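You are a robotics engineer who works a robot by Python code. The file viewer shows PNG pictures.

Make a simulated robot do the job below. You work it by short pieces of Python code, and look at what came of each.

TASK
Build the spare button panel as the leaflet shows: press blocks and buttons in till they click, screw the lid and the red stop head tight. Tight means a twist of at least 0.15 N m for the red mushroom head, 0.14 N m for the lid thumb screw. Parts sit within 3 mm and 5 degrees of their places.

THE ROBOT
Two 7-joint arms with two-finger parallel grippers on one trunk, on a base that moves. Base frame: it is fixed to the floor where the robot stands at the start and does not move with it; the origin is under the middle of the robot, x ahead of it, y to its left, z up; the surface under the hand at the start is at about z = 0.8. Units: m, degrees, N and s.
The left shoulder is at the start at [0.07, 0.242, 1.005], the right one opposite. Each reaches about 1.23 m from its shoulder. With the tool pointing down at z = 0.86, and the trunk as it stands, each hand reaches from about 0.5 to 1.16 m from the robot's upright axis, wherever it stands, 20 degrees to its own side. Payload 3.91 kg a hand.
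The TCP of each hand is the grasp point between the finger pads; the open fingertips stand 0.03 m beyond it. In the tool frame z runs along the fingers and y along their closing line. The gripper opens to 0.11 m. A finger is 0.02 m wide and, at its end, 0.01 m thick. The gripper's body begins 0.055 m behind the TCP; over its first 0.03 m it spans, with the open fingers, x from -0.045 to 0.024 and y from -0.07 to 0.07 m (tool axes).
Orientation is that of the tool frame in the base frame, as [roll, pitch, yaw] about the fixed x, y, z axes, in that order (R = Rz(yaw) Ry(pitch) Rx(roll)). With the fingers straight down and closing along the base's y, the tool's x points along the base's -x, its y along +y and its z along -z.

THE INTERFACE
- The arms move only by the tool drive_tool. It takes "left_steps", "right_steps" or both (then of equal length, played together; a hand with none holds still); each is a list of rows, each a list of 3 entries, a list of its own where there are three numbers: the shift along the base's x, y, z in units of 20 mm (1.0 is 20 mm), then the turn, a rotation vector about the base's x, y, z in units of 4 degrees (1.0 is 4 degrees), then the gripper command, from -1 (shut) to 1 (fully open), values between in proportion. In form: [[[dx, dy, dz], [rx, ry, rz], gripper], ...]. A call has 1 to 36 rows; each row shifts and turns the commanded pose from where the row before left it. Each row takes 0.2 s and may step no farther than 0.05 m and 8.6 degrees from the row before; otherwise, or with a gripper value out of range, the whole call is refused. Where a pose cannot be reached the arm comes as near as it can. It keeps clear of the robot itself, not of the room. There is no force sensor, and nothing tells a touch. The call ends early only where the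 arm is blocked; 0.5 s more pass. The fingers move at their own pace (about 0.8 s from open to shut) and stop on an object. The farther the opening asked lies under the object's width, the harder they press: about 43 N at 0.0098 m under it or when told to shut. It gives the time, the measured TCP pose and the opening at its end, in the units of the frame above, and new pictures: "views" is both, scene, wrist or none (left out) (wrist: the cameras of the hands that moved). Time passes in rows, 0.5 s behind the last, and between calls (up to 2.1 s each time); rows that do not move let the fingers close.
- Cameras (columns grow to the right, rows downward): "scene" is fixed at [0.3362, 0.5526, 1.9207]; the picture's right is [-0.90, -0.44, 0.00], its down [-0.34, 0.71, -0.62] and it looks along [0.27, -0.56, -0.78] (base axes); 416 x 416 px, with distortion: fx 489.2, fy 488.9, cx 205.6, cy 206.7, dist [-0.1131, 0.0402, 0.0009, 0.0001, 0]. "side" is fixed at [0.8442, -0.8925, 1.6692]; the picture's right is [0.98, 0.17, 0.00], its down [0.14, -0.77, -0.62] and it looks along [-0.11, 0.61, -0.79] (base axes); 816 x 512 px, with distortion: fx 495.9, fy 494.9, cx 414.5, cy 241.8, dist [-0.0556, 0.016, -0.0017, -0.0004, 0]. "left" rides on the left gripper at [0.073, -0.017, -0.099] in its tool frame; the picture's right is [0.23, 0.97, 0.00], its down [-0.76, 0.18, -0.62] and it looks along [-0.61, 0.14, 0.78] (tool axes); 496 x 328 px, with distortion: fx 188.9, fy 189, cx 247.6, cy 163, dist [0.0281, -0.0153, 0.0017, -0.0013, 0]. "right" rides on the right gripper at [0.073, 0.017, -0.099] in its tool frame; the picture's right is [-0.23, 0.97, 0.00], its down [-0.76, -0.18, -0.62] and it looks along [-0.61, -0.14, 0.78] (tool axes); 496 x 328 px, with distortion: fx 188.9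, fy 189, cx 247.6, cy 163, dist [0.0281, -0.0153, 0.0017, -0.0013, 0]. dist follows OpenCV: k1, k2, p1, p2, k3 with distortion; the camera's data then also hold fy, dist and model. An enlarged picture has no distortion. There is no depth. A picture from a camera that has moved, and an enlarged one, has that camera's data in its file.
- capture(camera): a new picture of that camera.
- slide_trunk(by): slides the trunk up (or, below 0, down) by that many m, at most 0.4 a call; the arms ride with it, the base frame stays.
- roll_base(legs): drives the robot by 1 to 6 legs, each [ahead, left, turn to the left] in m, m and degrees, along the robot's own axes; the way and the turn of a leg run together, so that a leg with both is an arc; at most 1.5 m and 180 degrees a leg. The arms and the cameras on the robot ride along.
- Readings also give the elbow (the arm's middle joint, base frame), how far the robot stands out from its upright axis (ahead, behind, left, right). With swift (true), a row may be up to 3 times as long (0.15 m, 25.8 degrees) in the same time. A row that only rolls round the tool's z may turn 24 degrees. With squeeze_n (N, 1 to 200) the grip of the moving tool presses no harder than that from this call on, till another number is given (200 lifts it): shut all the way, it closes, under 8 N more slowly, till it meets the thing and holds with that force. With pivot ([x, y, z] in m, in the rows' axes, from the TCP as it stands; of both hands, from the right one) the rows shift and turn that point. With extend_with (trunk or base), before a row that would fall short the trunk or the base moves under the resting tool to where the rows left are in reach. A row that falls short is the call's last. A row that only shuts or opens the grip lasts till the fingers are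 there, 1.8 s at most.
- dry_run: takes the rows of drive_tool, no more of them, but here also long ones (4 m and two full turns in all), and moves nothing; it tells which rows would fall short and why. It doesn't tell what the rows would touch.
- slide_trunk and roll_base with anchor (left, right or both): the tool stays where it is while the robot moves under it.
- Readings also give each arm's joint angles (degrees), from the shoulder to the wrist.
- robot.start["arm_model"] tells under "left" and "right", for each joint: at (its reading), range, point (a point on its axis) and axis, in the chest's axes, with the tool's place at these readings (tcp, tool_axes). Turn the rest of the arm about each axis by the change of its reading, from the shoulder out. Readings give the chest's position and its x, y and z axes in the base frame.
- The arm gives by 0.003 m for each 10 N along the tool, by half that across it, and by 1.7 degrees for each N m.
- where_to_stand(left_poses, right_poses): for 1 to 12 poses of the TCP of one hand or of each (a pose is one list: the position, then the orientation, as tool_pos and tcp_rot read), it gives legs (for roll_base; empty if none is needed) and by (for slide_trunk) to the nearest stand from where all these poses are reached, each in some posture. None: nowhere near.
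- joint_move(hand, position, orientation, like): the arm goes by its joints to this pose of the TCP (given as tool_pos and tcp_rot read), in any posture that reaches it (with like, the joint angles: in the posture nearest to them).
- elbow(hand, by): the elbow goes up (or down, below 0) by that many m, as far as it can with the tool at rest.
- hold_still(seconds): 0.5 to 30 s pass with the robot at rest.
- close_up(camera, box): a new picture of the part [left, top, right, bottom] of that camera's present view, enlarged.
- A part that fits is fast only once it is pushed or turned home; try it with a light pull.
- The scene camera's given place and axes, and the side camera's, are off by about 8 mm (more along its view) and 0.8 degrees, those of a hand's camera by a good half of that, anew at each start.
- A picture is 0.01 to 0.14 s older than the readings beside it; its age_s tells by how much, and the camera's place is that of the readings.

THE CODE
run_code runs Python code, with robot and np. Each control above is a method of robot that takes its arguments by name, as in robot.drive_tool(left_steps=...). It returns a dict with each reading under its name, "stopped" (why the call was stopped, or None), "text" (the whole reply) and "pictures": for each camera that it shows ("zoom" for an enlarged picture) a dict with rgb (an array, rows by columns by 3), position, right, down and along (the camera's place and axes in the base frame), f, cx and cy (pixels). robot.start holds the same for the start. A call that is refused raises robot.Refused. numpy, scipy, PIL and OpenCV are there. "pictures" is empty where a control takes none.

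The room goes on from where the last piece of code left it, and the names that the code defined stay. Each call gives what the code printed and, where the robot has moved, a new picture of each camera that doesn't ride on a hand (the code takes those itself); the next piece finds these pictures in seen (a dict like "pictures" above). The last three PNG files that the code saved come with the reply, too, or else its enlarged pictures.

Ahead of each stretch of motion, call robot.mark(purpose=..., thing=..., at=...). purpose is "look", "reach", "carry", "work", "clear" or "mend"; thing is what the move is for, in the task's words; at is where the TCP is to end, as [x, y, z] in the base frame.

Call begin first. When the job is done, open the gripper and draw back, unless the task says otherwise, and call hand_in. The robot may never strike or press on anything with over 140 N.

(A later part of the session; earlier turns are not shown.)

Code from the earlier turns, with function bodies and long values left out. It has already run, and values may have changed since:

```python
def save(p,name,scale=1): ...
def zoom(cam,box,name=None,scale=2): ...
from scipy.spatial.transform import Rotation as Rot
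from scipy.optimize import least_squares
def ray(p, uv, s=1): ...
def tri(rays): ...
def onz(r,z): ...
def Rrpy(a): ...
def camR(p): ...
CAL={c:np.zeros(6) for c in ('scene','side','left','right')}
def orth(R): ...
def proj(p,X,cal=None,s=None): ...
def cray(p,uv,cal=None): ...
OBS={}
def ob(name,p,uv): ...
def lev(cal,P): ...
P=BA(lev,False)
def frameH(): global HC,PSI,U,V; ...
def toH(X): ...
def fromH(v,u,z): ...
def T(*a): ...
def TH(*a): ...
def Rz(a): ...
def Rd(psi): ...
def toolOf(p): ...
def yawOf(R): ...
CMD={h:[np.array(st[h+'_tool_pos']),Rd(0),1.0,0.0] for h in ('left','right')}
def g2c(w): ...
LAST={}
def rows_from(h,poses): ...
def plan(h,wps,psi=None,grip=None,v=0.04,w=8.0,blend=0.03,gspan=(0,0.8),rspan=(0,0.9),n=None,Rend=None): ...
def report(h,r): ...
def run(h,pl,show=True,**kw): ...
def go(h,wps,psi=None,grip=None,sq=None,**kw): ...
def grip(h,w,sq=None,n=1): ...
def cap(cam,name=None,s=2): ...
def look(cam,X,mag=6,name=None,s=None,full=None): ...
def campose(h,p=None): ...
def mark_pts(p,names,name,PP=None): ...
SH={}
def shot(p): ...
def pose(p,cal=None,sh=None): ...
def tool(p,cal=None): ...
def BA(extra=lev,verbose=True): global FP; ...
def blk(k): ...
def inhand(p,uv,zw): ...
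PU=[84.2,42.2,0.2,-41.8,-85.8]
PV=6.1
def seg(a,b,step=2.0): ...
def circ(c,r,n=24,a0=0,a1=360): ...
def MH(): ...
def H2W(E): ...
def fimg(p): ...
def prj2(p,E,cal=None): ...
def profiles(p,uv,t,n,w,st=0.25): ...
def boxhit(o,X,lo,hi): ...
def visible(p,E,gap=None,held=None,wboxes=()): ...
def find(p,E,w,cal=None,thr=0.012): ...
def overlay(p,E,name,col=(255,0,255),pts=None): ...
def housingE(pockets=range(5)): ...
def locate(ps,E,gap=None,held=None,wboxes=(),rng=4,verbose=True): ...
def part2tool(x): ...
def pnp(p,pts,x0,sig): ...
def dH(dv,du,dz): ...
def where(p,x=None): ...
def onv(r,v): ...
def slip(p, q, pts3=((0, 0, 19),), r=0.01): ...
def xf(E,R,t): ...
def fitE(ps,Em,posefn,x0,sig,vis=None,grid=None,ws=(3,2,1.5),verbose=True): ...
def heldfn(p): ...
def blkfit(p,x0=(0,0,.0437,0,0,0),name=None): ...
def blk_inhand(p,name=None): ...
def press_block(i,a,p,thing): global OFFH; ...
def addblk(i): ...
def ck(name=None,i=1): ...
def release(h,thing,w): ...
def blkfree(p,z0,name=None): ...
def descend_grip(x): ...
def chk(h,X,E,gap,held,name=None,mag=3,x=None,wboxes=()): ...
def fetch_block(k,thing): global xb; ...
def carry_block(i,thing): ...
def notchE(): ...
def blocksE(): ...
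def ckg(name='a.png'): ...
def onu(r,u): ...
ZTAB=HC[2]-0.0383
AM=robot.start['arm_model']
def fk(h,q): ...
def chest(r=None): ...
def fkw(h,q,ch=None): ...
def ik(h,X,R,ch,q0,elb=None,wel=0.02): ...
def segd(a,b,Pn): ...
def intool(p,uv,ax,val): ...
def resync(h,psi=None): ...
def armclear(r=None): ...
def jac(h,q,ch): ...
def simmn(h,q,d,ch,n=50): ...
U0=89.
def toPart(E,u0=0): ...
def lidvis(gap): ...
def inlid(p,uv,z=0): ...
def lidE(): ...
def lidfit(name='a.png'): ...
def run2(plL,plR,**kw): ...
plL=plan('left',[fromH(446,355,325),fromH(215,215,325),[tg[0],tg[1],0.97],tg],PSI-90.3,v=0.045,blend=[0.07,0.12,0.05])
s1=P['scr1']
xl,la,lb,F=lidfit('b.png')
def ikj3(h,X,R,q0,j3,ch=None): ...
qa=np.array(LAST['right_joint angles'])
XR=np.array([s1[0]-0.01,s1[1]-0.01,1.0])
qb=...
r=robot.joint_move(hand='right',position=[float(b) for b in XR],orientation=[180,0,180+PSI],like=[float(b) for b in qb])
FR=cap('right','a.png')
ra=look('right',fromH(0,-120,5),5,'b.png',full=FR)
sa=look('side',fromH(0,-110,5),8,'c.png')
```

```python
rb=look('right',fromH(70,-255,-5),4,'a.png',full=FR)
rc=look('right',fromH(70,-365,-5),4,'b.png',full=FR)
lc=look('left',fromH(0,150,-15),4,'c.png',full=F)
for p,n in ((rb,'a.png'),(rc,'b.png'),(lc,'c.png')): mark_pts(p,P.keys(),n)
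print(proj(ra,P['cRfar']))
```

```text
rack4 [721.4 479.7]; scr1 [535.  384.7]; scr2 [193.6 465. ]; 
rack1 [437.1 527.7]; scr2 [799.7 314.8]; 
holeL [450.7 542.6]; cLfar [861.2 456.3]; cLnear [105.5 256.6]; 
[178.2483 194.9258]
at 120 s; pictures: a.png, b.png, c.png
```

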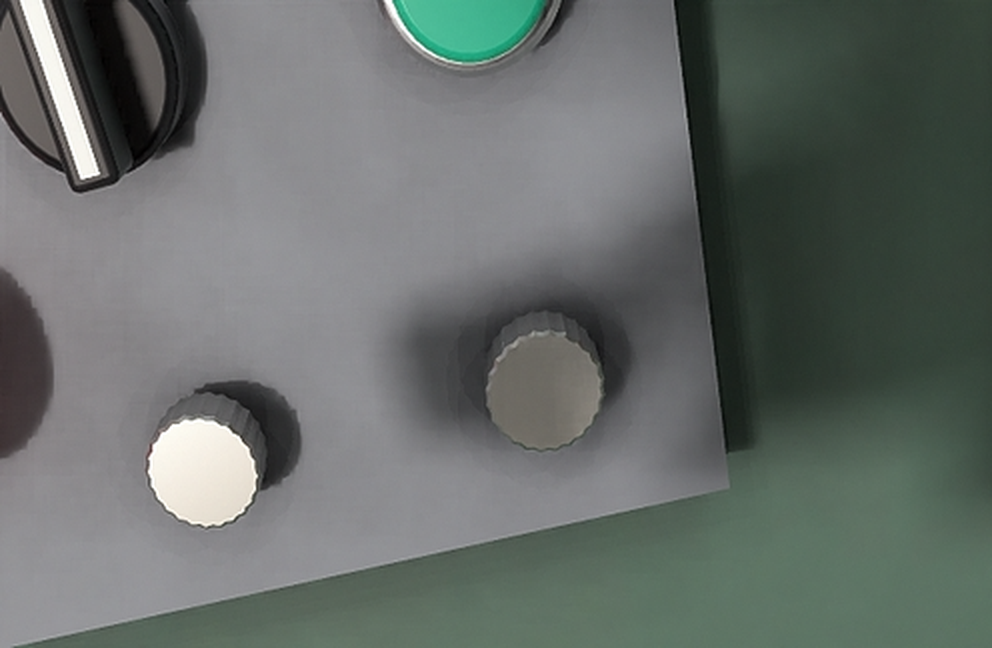

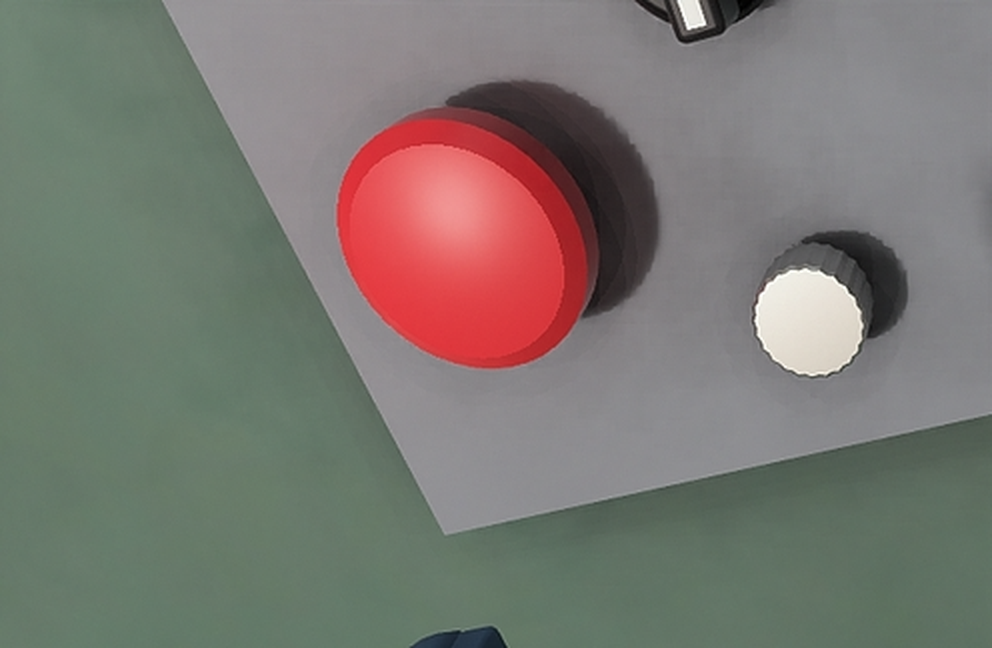

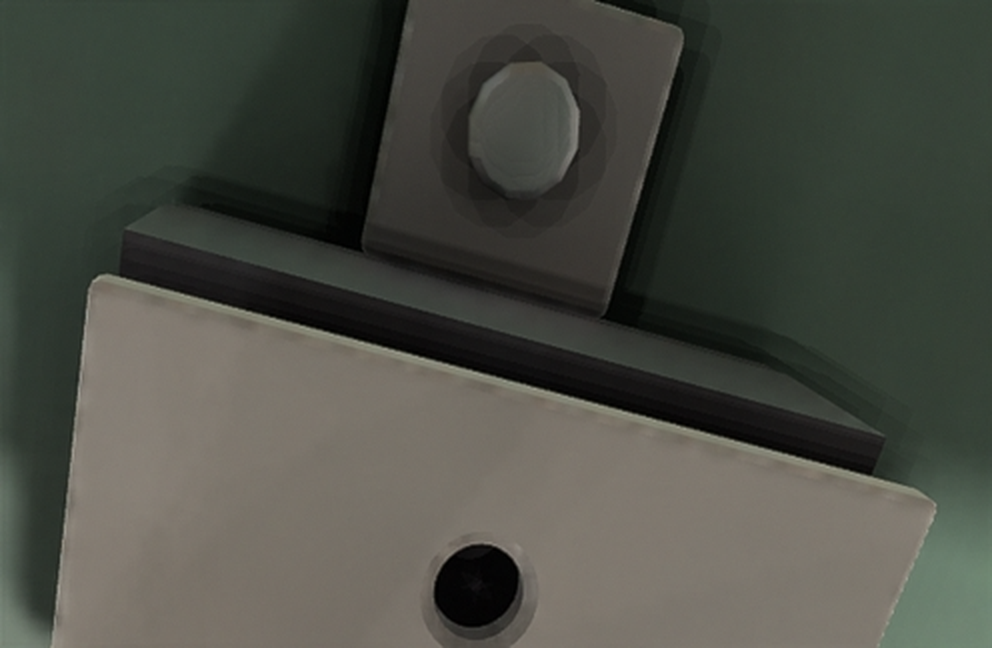

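```python
for k,uv in dict(rack4=(730,488),scr1=(544,391),scr2=(203,472)).items(): ob(k,rb,uv)
for k,uv in dict(rack1=(445,535),scr2=(809,322)).items(): ob(k,rc,uv)
ob('cRfar',ra,(190,213)); ob('cLnear',lc,(123,230)); ob('cLfar',lc,(885,437))
for k in ('g1','g1_a','g1_b'): pass
SHS=(0.0008,0.0012); BA()
print([ (k,toH(P[k]).round(2)) for k in ('cLfar','cLnear','cRfar','cRnear','holeL')])
xl,la,lb,F=lidfit('b.png')
Rl,tl=heldfn(la)(xl)
def lidpt(v,u,z=0): return tl+Rl@np.array([-(u-U0),v,z])/1000
for u in (133.1,-133.1): print(toH(lidpt(0,u)).round(2))
print('corner pred',toH(lidpt(30,-146,-4)).round(2),toH(lidpt(30,-146,0)).round(2))
zc=lidpt(30,-146,0)[2]
print('corner seen',toH(onz(cray(ra,(217,222)),zc-0.0037)).round(2),toH(onz(cray(ra,(238,226)),zc-0.0003)).round(2),toH(onz(cray(ra,(992,23)),zc-0.0003)).round(2))
print('side edge',[toH(onz(cray(sa,uv),zc-0.004)).round(2) for uv in [(978,0),(848,285)]])
print('tool',toH(tool(la)[0]),yawOf(tool(la)[1])-PSI)
```

```text
cost 64.33762640380216 FP [ 9.957  29.8271  0.8899]
scene [ 0.29 -3.24 -2.46] [-0.39  0.45 -0.23]
side [ -5.89   0.64 -11.7 ] [-0.11  0.12 -0.02]
left [-0.27 -3.22  7.16] [-0.31 -0.21 -0.01]
right [-1.7   1.65  3.91] [ 0.51 -0.38 -0.53]
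left [ 0.6078 -0.2561  0.9942] [ 1.68  0.47 -0.21] [-0.01 -0.01  0.01]
left [ 0.6814 -0.1303  0.9817] [-0.56 -0.92 -0.2 ] [-0.01  0.01  0.02]
left [0.7517 0.0319 1.0288] [-0.09  0.01  0.2 ] [-0.    0.   -0.02]
left [0.8202 0.1875 1.2018] [-0.28  0.27  0.25] [ 0.   -0.01 -0.01]
right [ 0.5043 -0.4461  1.2403] [0.52 0.5  0.04] [-0.01  0.01 -0.02]
right [ 0.6264 -0.5331  1.0994] [-0.93 -0.29 -0.19] [-0.    0.02  0.03]
big p2 far- [3.4, 0.6]
big p3 far- [4.9, 0.6, 0.4]
big p3 near+ [4.8, 1.5, 2.1]
big p4 far- [5.0, 0.2, 0.7]
big p4 near+ [4.1, 0.7]
big p5 near+ [4.5, 0.2, 0.4]
fing [[-0.0, 0.0], [-0.0, 1.0], [2.0, -0.0], [-1.0, 3.0], [1.0, 1.0], [-1.0, -2.0], [0.0, -4.0], [-0.0, -0.0], [2.0, 0.0], [1.0, -1.0], [0.0, -1.0], [-2.0, 2.0]]
HC [ 0.6696 -0.291   0.8399] -9.826150814112323
[('cLfar', array([ 29.87, 146.19,   0.03])), ('cLnear', array([-29.94, 146.09,  -0.06])), ('cRfar', array([  29.93, -145.78,    0.18])), ('cRnear', array([ -30.17, -145.95,   -0.12])), ('holeL', array([  0.  , 133.04,   0.05]))]
  fit n=243/260 med=0.24px x=[ 1.04 -0.3  24.74] [-0.    0.12 -0.34]
[ -0.24 132.    17.8 ]
[   0.32 -134.19   16.06]
corner pred [  30.34 -147.     11.87] [  30.35 -147.03   15.87]
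corner seen [  30.11 -147.66   12.17] [  30.56 -146.85   15.57] [ 30.29 -74.66  15.57]
side edge [array([ 29.92, -20.31,  11.87]), array([ 30.79, -82.72,  11.87])]
tool [ 0.2301 86.7499 42.2476] -90.21595445091468
at 120 s; pictures: b.png
```

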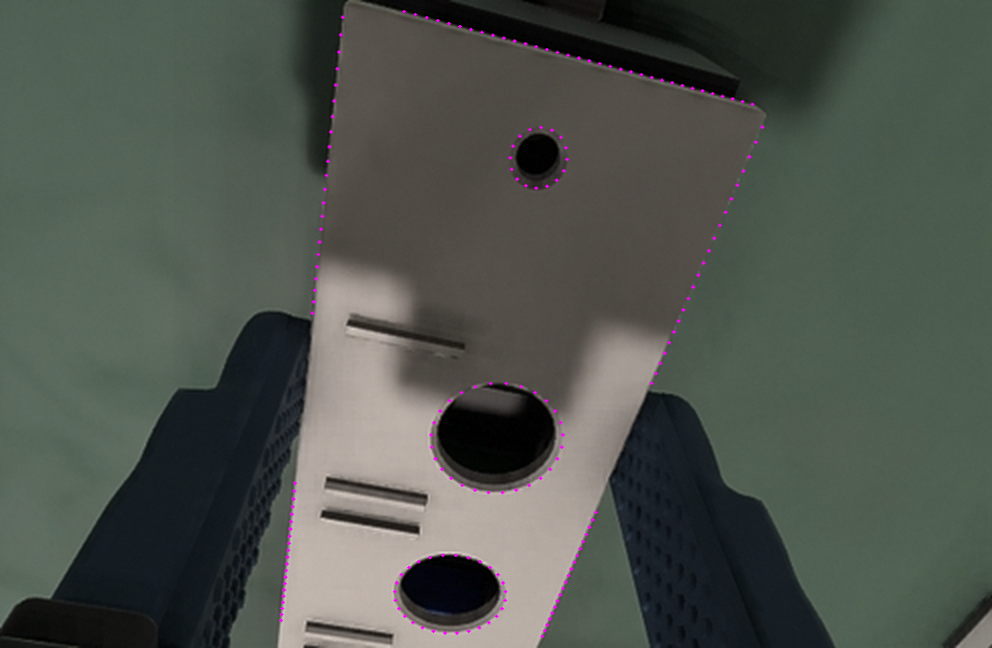

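```python
robot.mark(purpose='carry',thing='lid',at=[float(b) for b in CMD['left'][0]+[0,0,-0.0135]])
ps=CMD['left'][3]-0.12; Rn=Rot.from_rotvec(V*np.radians(-0.35)).as_matrix()@Rd(ps)
go('left',[CMD['left'][0]+dH(0.15,1.25,-12)],ps,Rend=Rn,v=0.006)
def lidcheck():
    FR=cap('right'); global ra,lc
    ra=look('right',fromH(0,-120,5),5,'a.png',full=FR)
    F=cap('left'); lc=look('left',fromH(0,145,-5),3.5,'b.png',full=F)
lidcheck()
```

```text
left t=121.3 pos=[ 0.6865 -0.2032  0.871 ] d(mm)=[2.  0.7 0.6] drot=[ 0.25 -0.04  0.11] gap=0.0594 stop=None
at 121 s; pictures: scene, side, a.png, b.png
```

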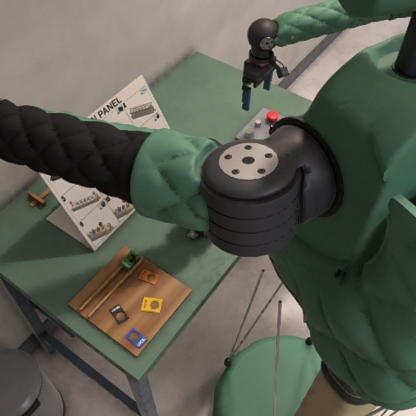

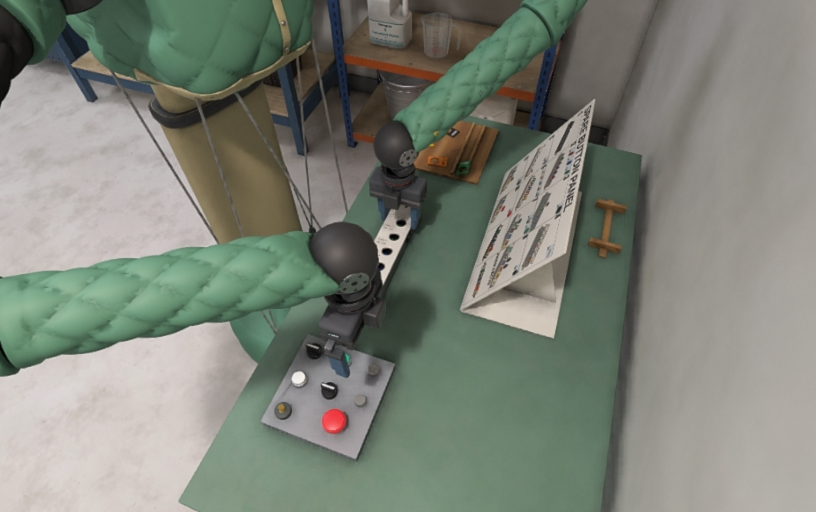

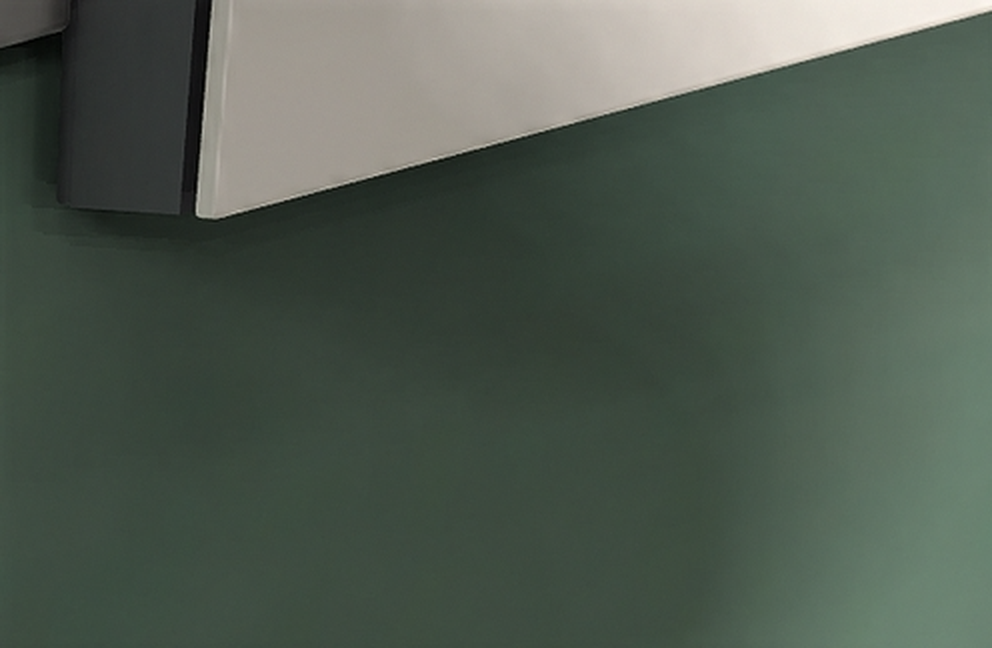

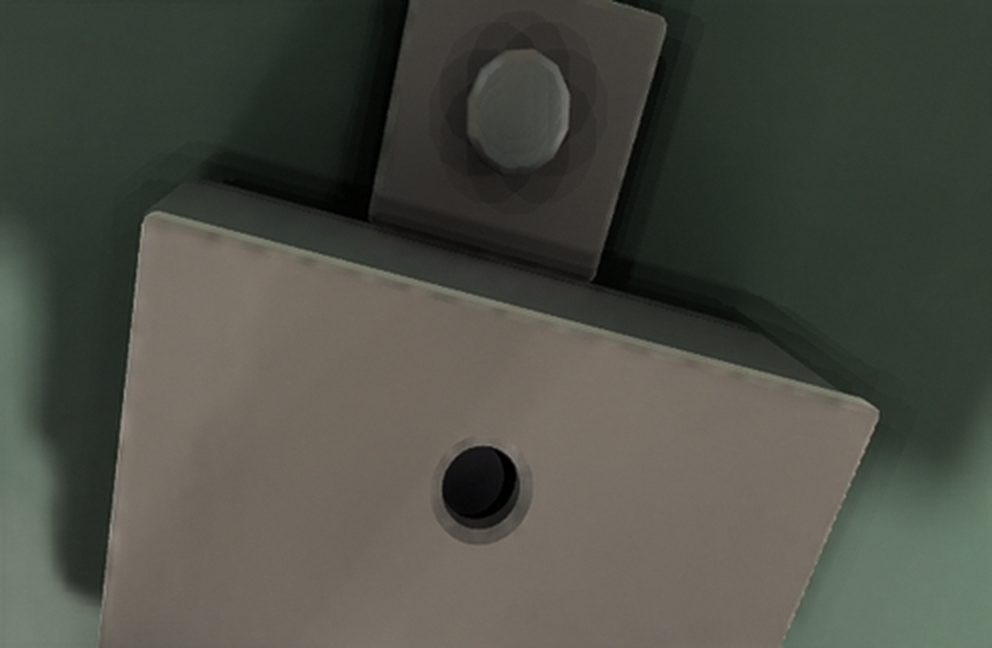

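```python
lc0=OBS['cLnear'][-1][0]; ra0=OBS['cRfar'][-1][0]
TAB=[onz(cray(lc0,uv),ZTAB+z/1000) for uv,z in [((684,33),2),((363,248),2),((606,318),2),((165,205),0.5),((775,365),0.5),((524,130),4)]]
print([toH(a).round(1) for a in TAB])
def ptloc(p,Xs,uvs):
    k=shot(p)
    def f(x):
        cal=dict(CAL);cal['SH']={k:x}; return np.r_[((proj(p,np.array(Xs),cal)-np.array(uvs))/1.5).ravel(),x[:3]/0.0015,x[3:]/0.0012]
    s=least_squares(f,np.zeros(6),x_scale=0.001); SH[k]=s.x; print('  shift',(s.x[:3]*1000).round(2),(s.fun[:-6]*1.5).round(1))
ptloc(lc,TAB,[(667,20),(369,217),(595,281),(200,179),(745,322),(518,110)])
xl,la,lb,F=lidfit('b.png'); Rl,tl=heldfn(la)(xl)
for u in (133.1,-133.1): print(toH(lidpt(0,u)).round(2))
ptloc(ra,[P['cRfar'],onz(cray(ra0,(68,203)),ZTAB)],[(180,215),(59,205)])
zc=lidpt(30,-146,0)[2]
print('corner pred',toH(lidpt(30,-146,-4)).round(2))
print('corner seen',toH(onz(cray(ra,(197,216)),zc-0.0037)).round(2),toH(onz(cray(ra,(217,219)),zc-0.0003)).round(2),toH(onz(cray(ra,(992,10)),zc-0.0003)).round(2))
```

```text
[array([ 11.8, 167.7, -36.4]), array([-11.7, 146.6, -36.4]), array([ 12.1, 146.4, -36.4]), array([-30.3, 145.6, -37.9]), array([ 29.7, 146.3, -37.9]), array([  0.1, 158.3, -34.4])]
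  shift [-0.72 -0.31  2.86] [-1.6  3.   4.7 -0.2 -0.9 -1.7 -6.  -1.   2.1 -1.2  1.7  1.1]
  fit n=244/260 med=0.21px x=[ 0.99 -0.32 24.73] [-0.   -0.3  -0.33]
[ -0.04 134.12   9.17]
[   0.29 -132.07   10.97]
  shift [-1.09 -0.24 -0.14] [ 0.2 -0.2 -0.4  0.1]
corner pred [  30.3  -144.96    7.02]
corner seen [  29.64 -146.85    7.32] [  30.01 -146.1    10.72] [ 29.8  -70.49  10.72]
at 121 s; pictures: b.png
```

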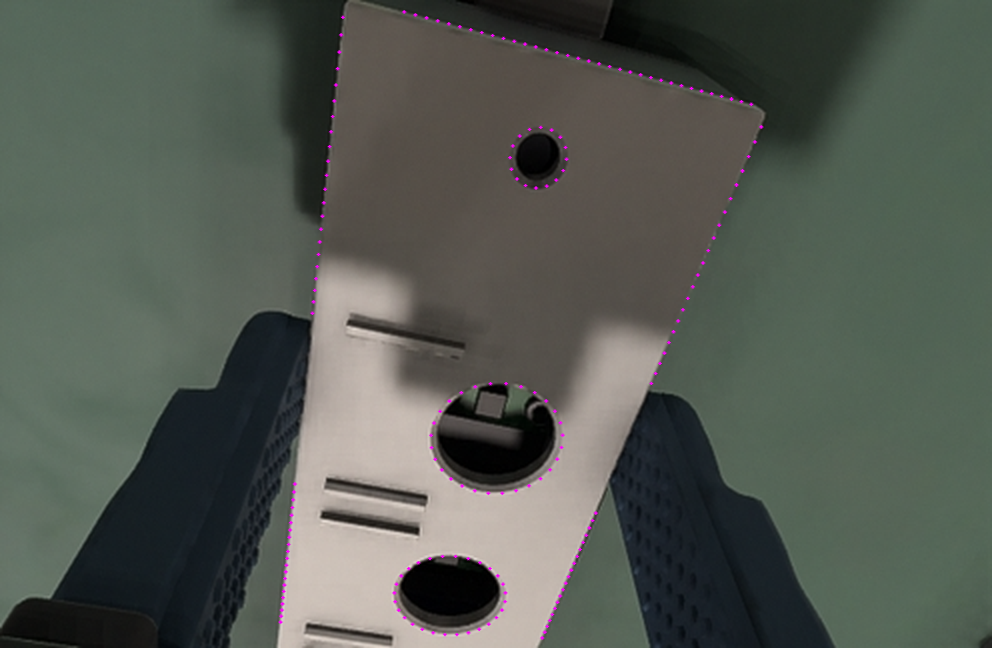

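```python
sa=look('side',fromH(25,30,0),10,'a.png')
sb=look('scene',fromH(0,140,0),10,'b.png')
for u in (60,0,-60): print([proj(sa,fromH(30,u,z)).round(0) for z in (-38,0,4,8,12)])
for v in (-30,30): print([proj(sb,fromH(v,146,z)).round(0) for z in (-38,0,4,8,12)])
z3=zoom('scene',[130,102,166,138],'c.png')
```

```text
[array([722., 402.]), array([720., 243.]), array([720., 225.]), array([719., 208.]), array([719., 190.])]
[array([579., 710.]), array([573., 554.]), array([572., 537.]), array([571., 520.]), array([571., 503.])]
[array([ 427., 1039.]), array([415., 887.]), array([414., 871.]), array([413., 854.]), array([412., 838.])]
[array([570., 701.]), array([572., 544.]), array([572., 527.]), array([572., 510.]), array([573., 493.])]
[array([228., 496.]), array([222., 338.]), array([221., 320.]), array([220., 303.]), array([220., 286.])]
at 121 s; pictures: a.png, b.png, c.png
```

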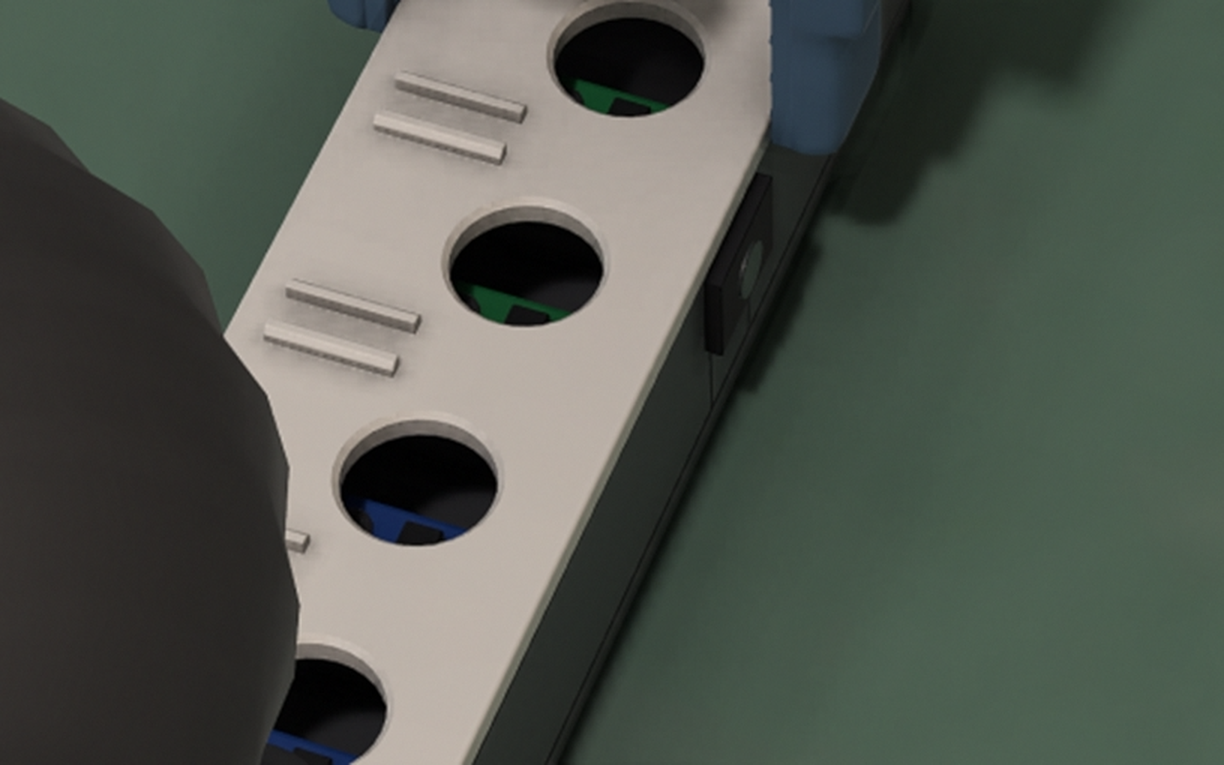

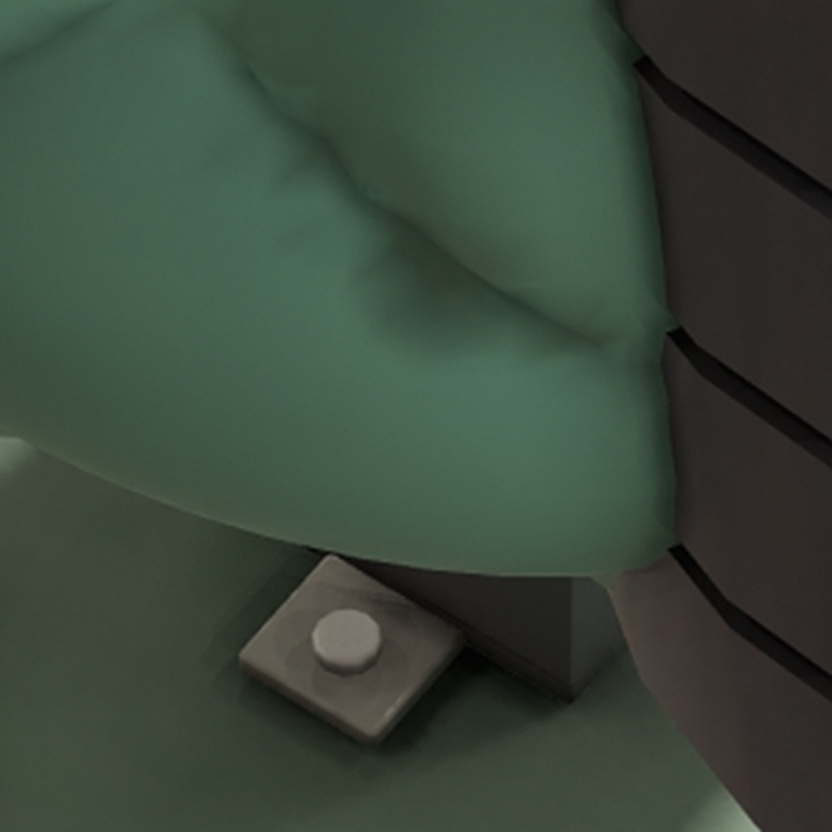

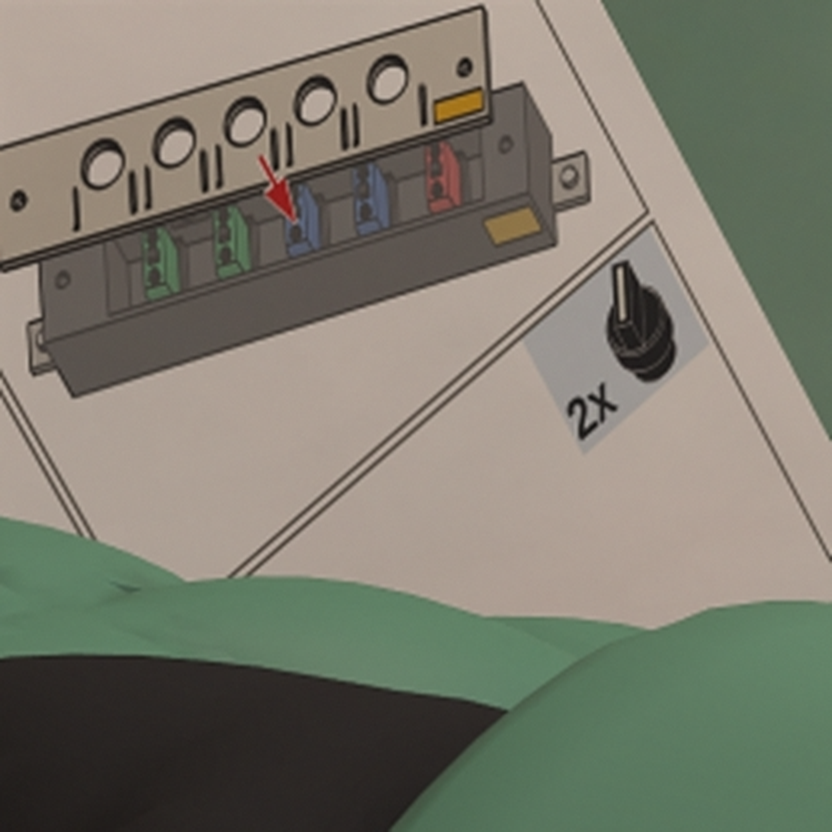

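```python
def lidW(x): return MH()@Rot.from_rotvec(x[3:]).as_matrix(), HC+MH()@x[:3]
def lidH(x,v,u,z=0): R,t=lidW(x); return t+R@np.array([v,u,z])/1000
for z in (4,6,8,10): print(z,[toH(onz(cray(sa,uv),HC[2]+z/1000)).round(1) for uv in [(629,58),(525,263),(418,482)]])
def lidjoint(sa,ra,rpts,lc,lpts,la,lb,xl,x0):
    k=shot(lc); Em=np.vstack([circ((PV,u,0),12.2,28) for u in PU[:3]]+[seg((30,-30,-3.6),(30,70,-3.6),3),seg((-29.7,25,-.3),(-29.7,75,-.3),3)])
    x=np.r_[x0,SH[k]]; Em=Em[visible(sa,xf(Em,*lidW(x0)))]
    xs,_=fitE([sa],Em,lidW,x0,[.003,.003,.003,.01,.001,.01],grid=[(0,.003,15),(1,.005,21)],verbose=False)
    ok,q,n,wt=find(sa,xf(Em,*lidW(xs)),2); t0,R0_=toolOf(lc); Rp,tp=part2tool(xl)
    K=np.array([[0,133.1,0],[0,40,0],[30,89,0],[-30,89,0]]); Kt=np.array([tp+Rp@np.array([-(u-U0),v,z])/1000 for v,u,z in K])
    def f(x):
        cal=dict(CAL);cal['SH']=dict(SH);cal['SH'][k]=x[6:]; t,R=tool(lc,cal)
        r=[((proj(sa,xf(Em,*lidW(x[:6]))[:,:3],None,1)-q)*n).sum(1)[ok]/2.0]
        r+=[(proj(ra,lidH(x[:6],*a))-b)/1.5 for a,b in rpts]
        r+=[((proj(lc,np.array(TAB),cal)-np.array(lpts))/2.5).ravel(),x[6:9]/0.001,x[9:]/0.0015]
        r+=[((t+Kt@R.T-np.array([lidH(x[:6],*a) for a in K]))/0.0002).ravel()]
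        return np.concatenate(r)
    s=least_squares(f,np.r_[xs,SH[k]],x_scale=0.001,loss='soft_l1'); x=s.x
    print('cost',s.cost,'lid',(x[:3]*1000).round(2),np.degrees(x[3:6]).round(2),'shot',(x[6:9]*1000).round(2)); print([toH(lidH(x[:6],0,u)).round(2) for u in (133.1,-133.1)]); SH[k]=x[6:]
    overlay(sa,xf(Em,*lidW(x[:6])),'a.png'); return x[:6]
XL=lidjoint(sa,ra,[((29.9,-146,-3.7),(197,216)),((29.8,-145.6,-0.1),(217,219))],lc,[(667,20),(369,217),(595,281),(200,179),(745,322),(518,110)],la,lb,xl,np.array([0,0,0.007,0,0,0]))
```

```text
4 [array([ 6.4, 85.3,  4. ]), array([ 5.9, 43.8,  4. ]), array([6. , 1.7, 4. ])]
6 [array([ 7. , 83.7,  6. ]), array([ 6.6, 42.4,  6. ]), array([6.7, 0.3, 6. ])]
8 [array([ 7.6, 82.2,  8. ]), array([ 7.2, 40.9,  8. ]), array([ 7.3, -1. ,  8. ])]
10 [array([ 8.3, 80.6, 10. ]), array([ 7.8, 39.4, 10. ]), array([ 8. , -2.4, 10. ])]
cost 18.92131733001368 lid [0.49 0.84 6.31] [-0.42  0.34 -0.  ] shot [-0.25 -0.56 -0.91]
[array([  0.5 , 133.93,   5.34]), array([   0.49, -132.26,    7.28])]
at 121 s; pictures: a.png
```

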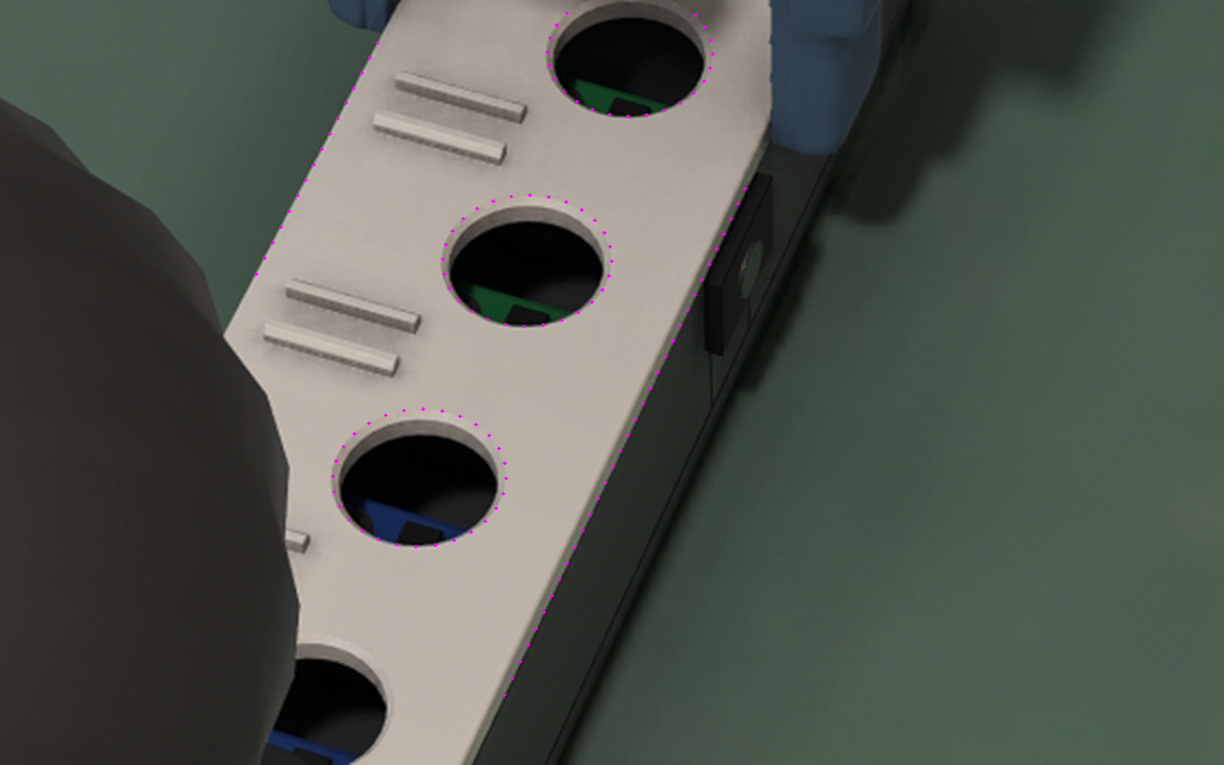

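```python
ps=CMD['left'][3]; Rn=Rot.from_rotvec(V*np.radians(0.05)).as_matrix()@Rd(ps)
go('left',[CMD['left'][0]+dH(-0.55,-0.85,0.3)],ps,Rend=Rn,n=3)
lidcheck(); sa=look('side',fromH(25,30,0),10,'c.png')
xl,la,lb,F=lidfit('/tmp/x.png'); campose('left',F)
save(ra,'a.png',2);save(lc,'b.png',2);save(sa,'c.png',1.5)
```

```text
left t=122.1 pos=[ 0.6865 -0.2032  0.8709] d(mm)=[2.6 1.5 0.2] drot=[-0.07 -0.09  0.11] gap=0.0594 stop=None
  fit n=245/260 med=0.20px x=[ 1.   -0.31 24.72] [-0.   -0.28 -0.33]
  cam-derived [ 0.6857 -0.2031  0.8712] d(mm)=[1.89 1.57 0.52] drot=[-0.05  0.    0.24]
at 122 s; pictures: scene, side, a.png, b.png, c.png
```

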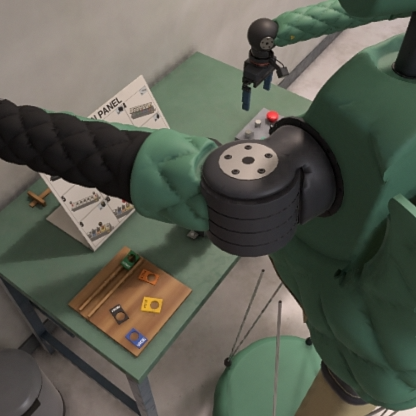

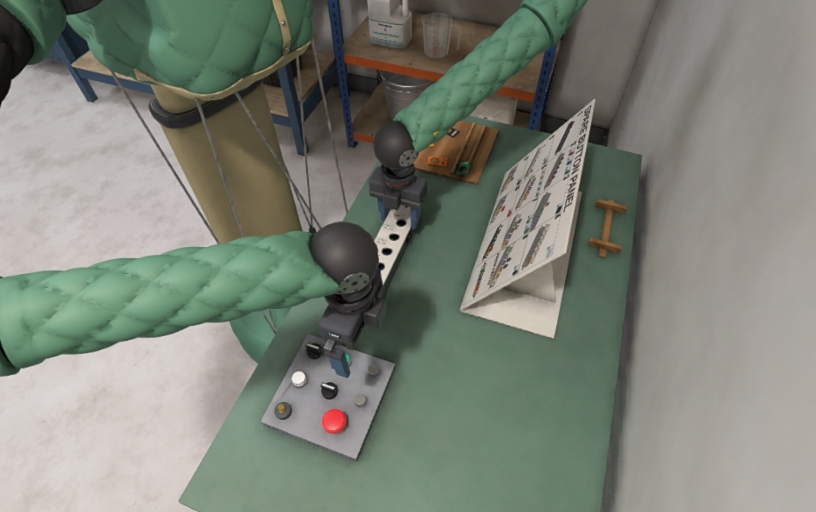

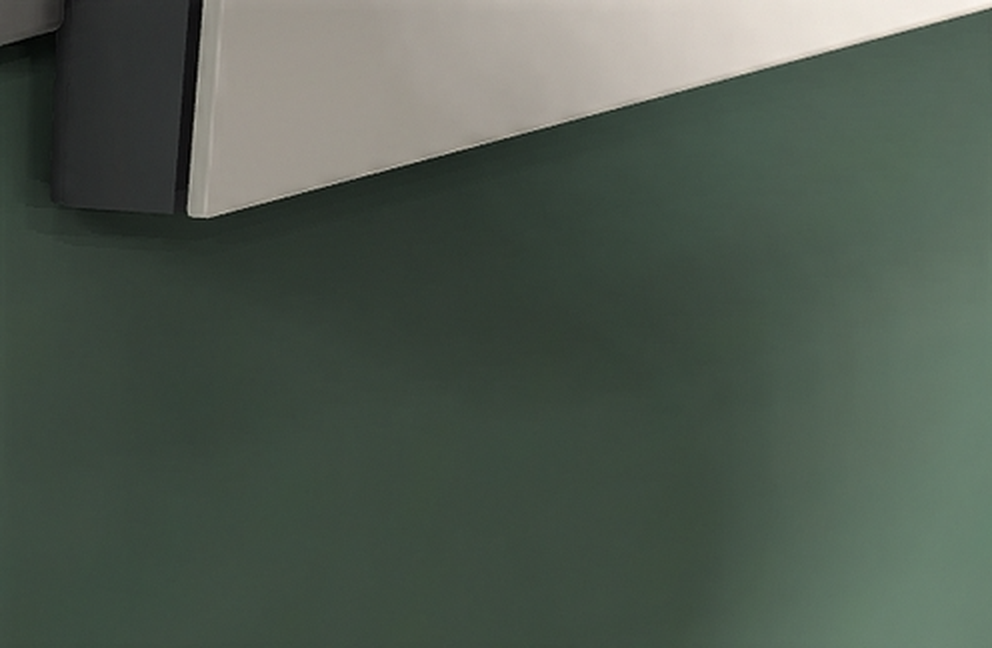

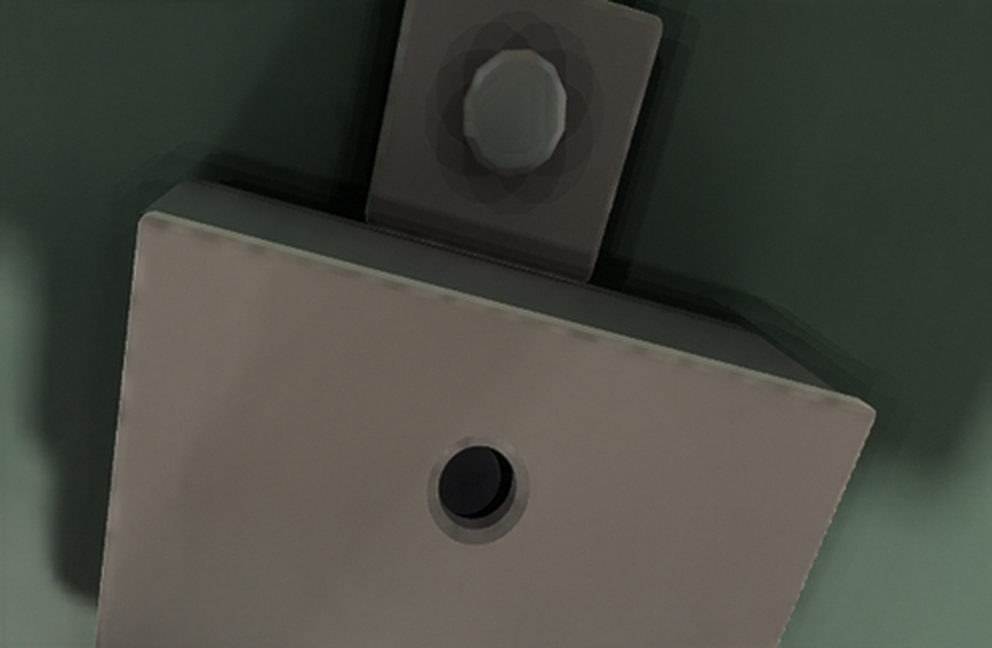

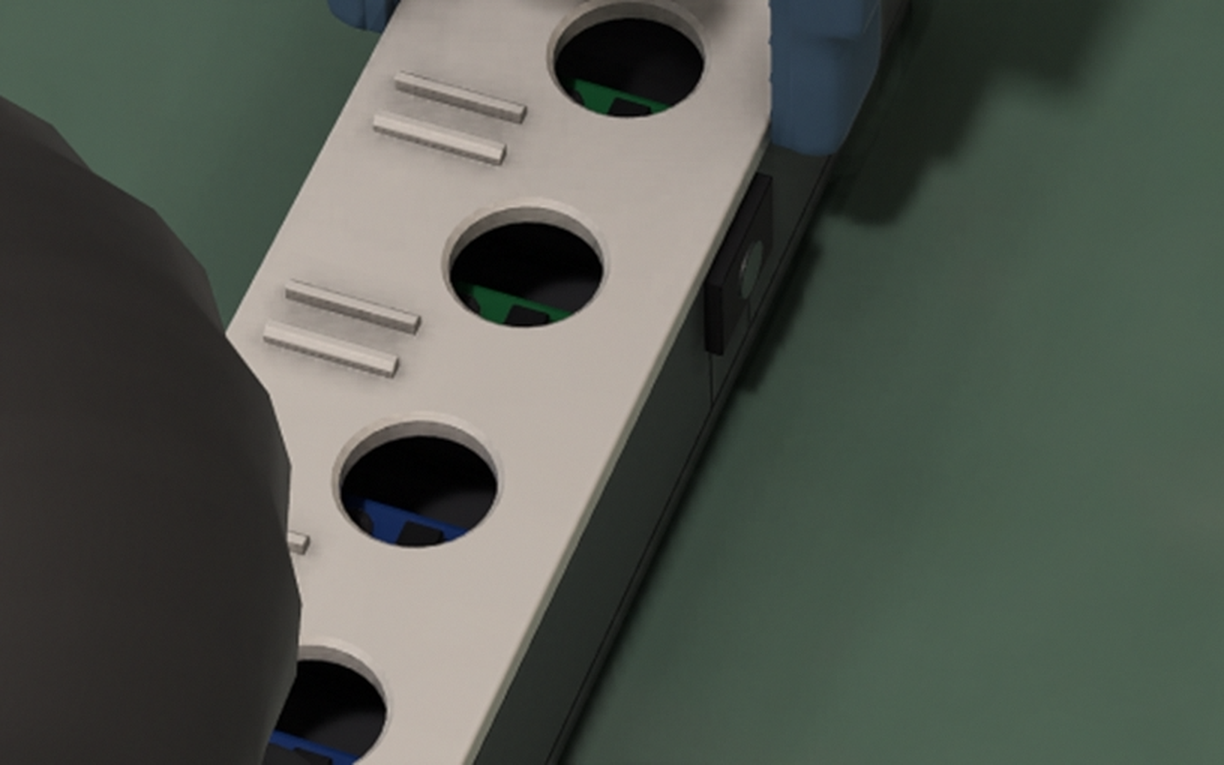

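```python
go('left',[CMD['left'][0]+dH(0,0,2.5)],n=2)
lidcheck(); sa=look('side',fromH(25,30,0),10,'c.png')
xl,la,lb,F=lidfit('/tmp/x.png'); campose('left',F)
save(ra,'a.png',2);save(lc,'b.png',2);save(sa,'c.png',1.5)
```

```text
left t=122.8 pos=[ 0.685  -0.2031  0.8725] d(mm)=[ 1.1  1.6 -0.7] drot=[-0.05  0.01  0.31] gap=0.0594 stop=None
  fit n=244/260 med=0.21px x=[ 1.   -0.31 24.69] [-0.   -0.24 -0.33]
  cam-derived [ 0.685  -0.2038  0.8733] d(mm)=[1.18 0.87 0.14] drot=[0.01 0.01 0.24]
at 123 s; pictures: scene, side, a.png, b.png, c.png
```

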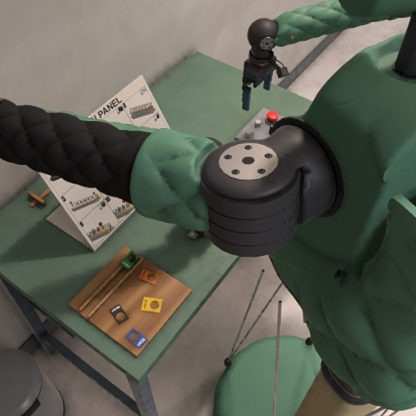

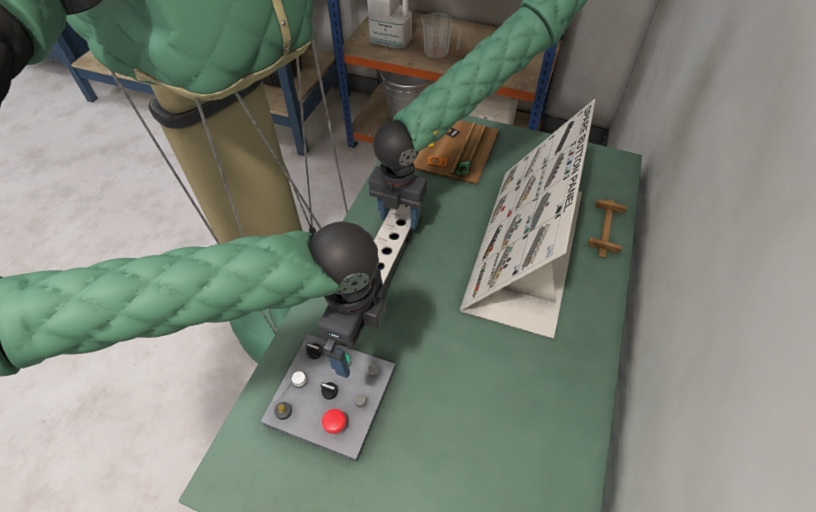

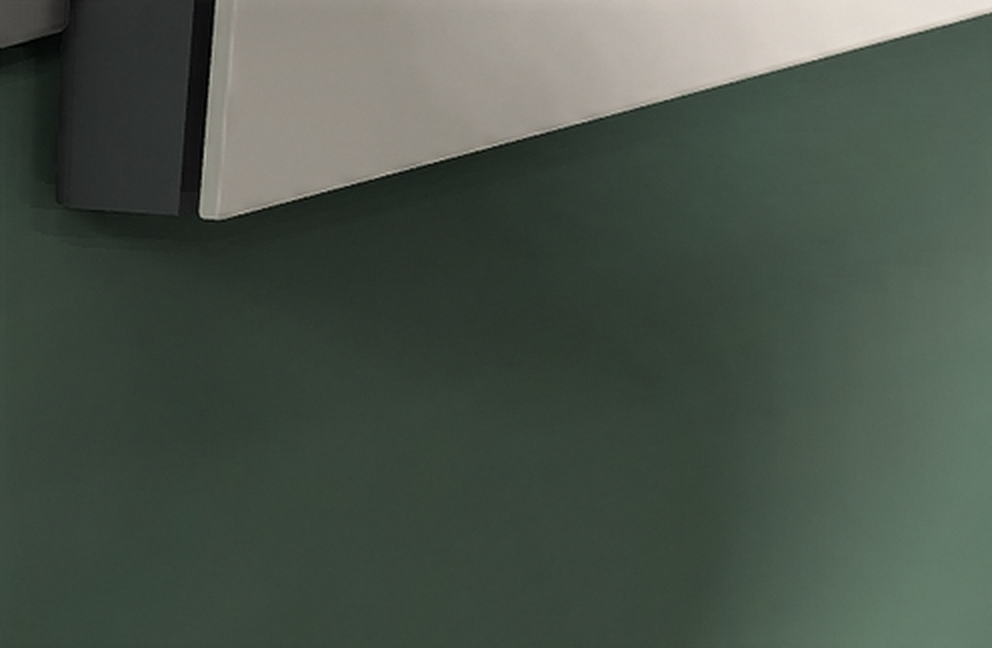

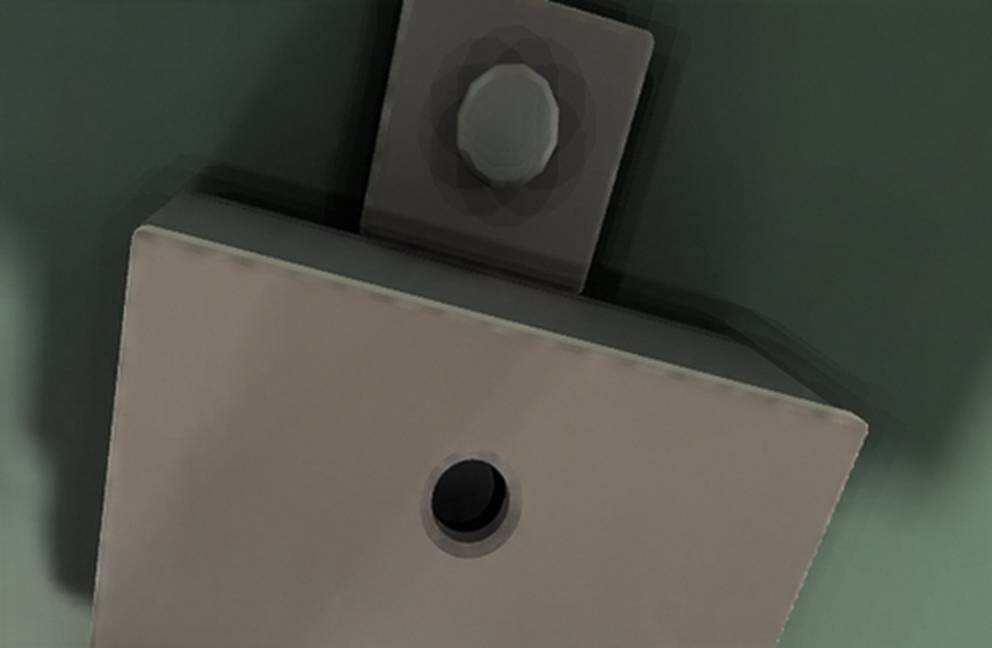

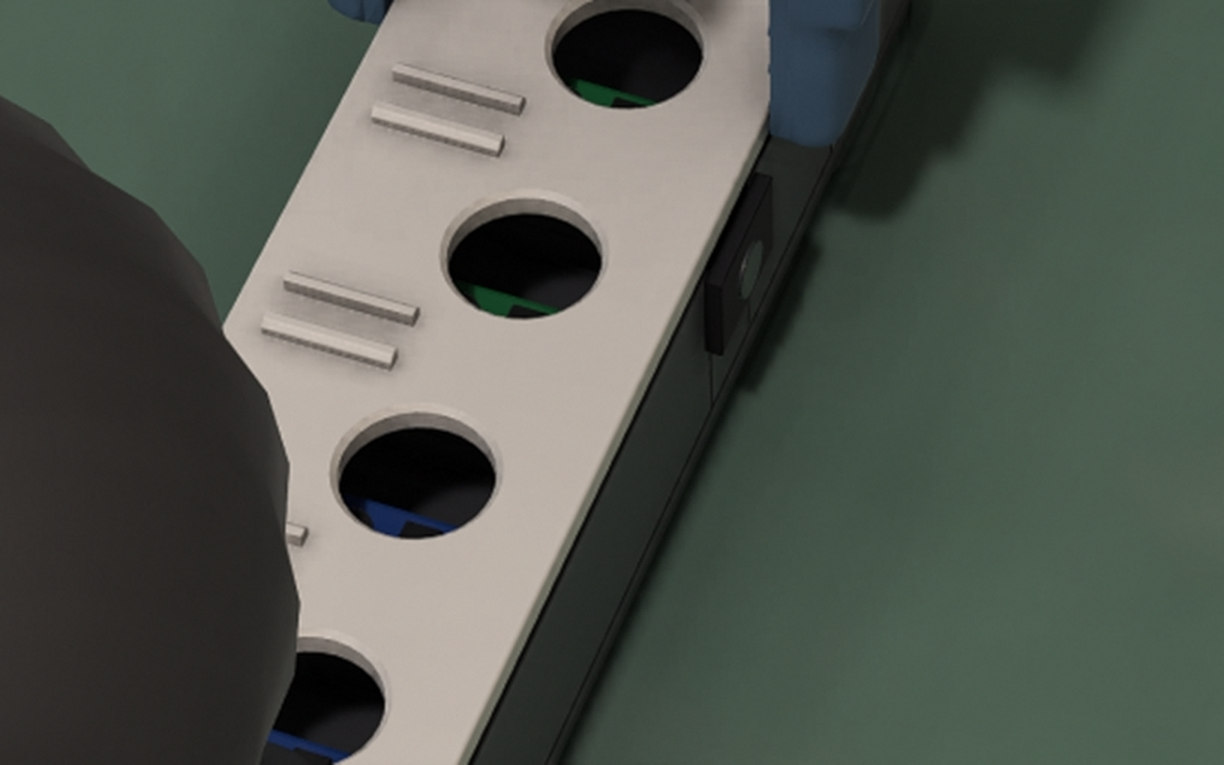

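```python
ptloc(ra,[P['cRfar'],onz(cray(ra0,(68,203)),ZTAB)],[(178,215),(57,205)])
XL=lidjoint(sa,ra,[((29.9,-146,-3.7),(200,217)),((29.8,-145.6,-0.1),(220,220))],lc,[(655,37),(361,231),(583,292),(190,193),(735,335),(508,124)],la,lb,xl,np.array([0,0,0.008,0,0,0]))
```

```text
shift [-0.98 -0.18 -0.18] [ 0.1 -0.2 -0.2  0.1]
Traceback (most recent call last):
  File "code75", line 3, in <module>
    XL=lidjoint(sa,ra,[((29.9,-146,-3.7),(200,217)),((29.8,-145.6,-0.1),(220,220))],lc,[(655,37),(361,231),(583,292),(190,193),(735,335),(508,124)],la,lb,xl,np.array([0,0,0.008,0,0,0]))
  File "code72", line 7, in lidjoint
    x=np.r_[x0,SH[k]]; Em=Em[visible(sa,xf(Em,*lidW(x0)))]
               ~~^^^
KeyError: ('left', np.float64(0.681), np.float64(-0.129), np.float64(0.9724))
at 123 s; pictures: none, as the robot has not moved
```

```python
SH[shot(lc)]=np.zeros(6)
XL=lidjoint(sa,ra,[((29.9,-146,-3.7),(200,217)),((29.8,-145.6,-0.1),(220,220))],lc,[(655,37),(361,231),(583,292),(190,193),(735,335),(508,124)],la,lb,xl,np.array([0,0,0.008,0,0,0]))
save(sa,'/tmp/y.png',1); import os; os.remove('a.png')
```

```text
cost 18.063270002720532 lid [0.38 0.83 7.93] [-0.28  0.32  0.07] shot [ 0.32  0.15 -1.23]
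[array([  0.23, 133.93,   7.28]), array([   0.54, -132.27,    8.59])]
at 123 s; pictures: y.png
```

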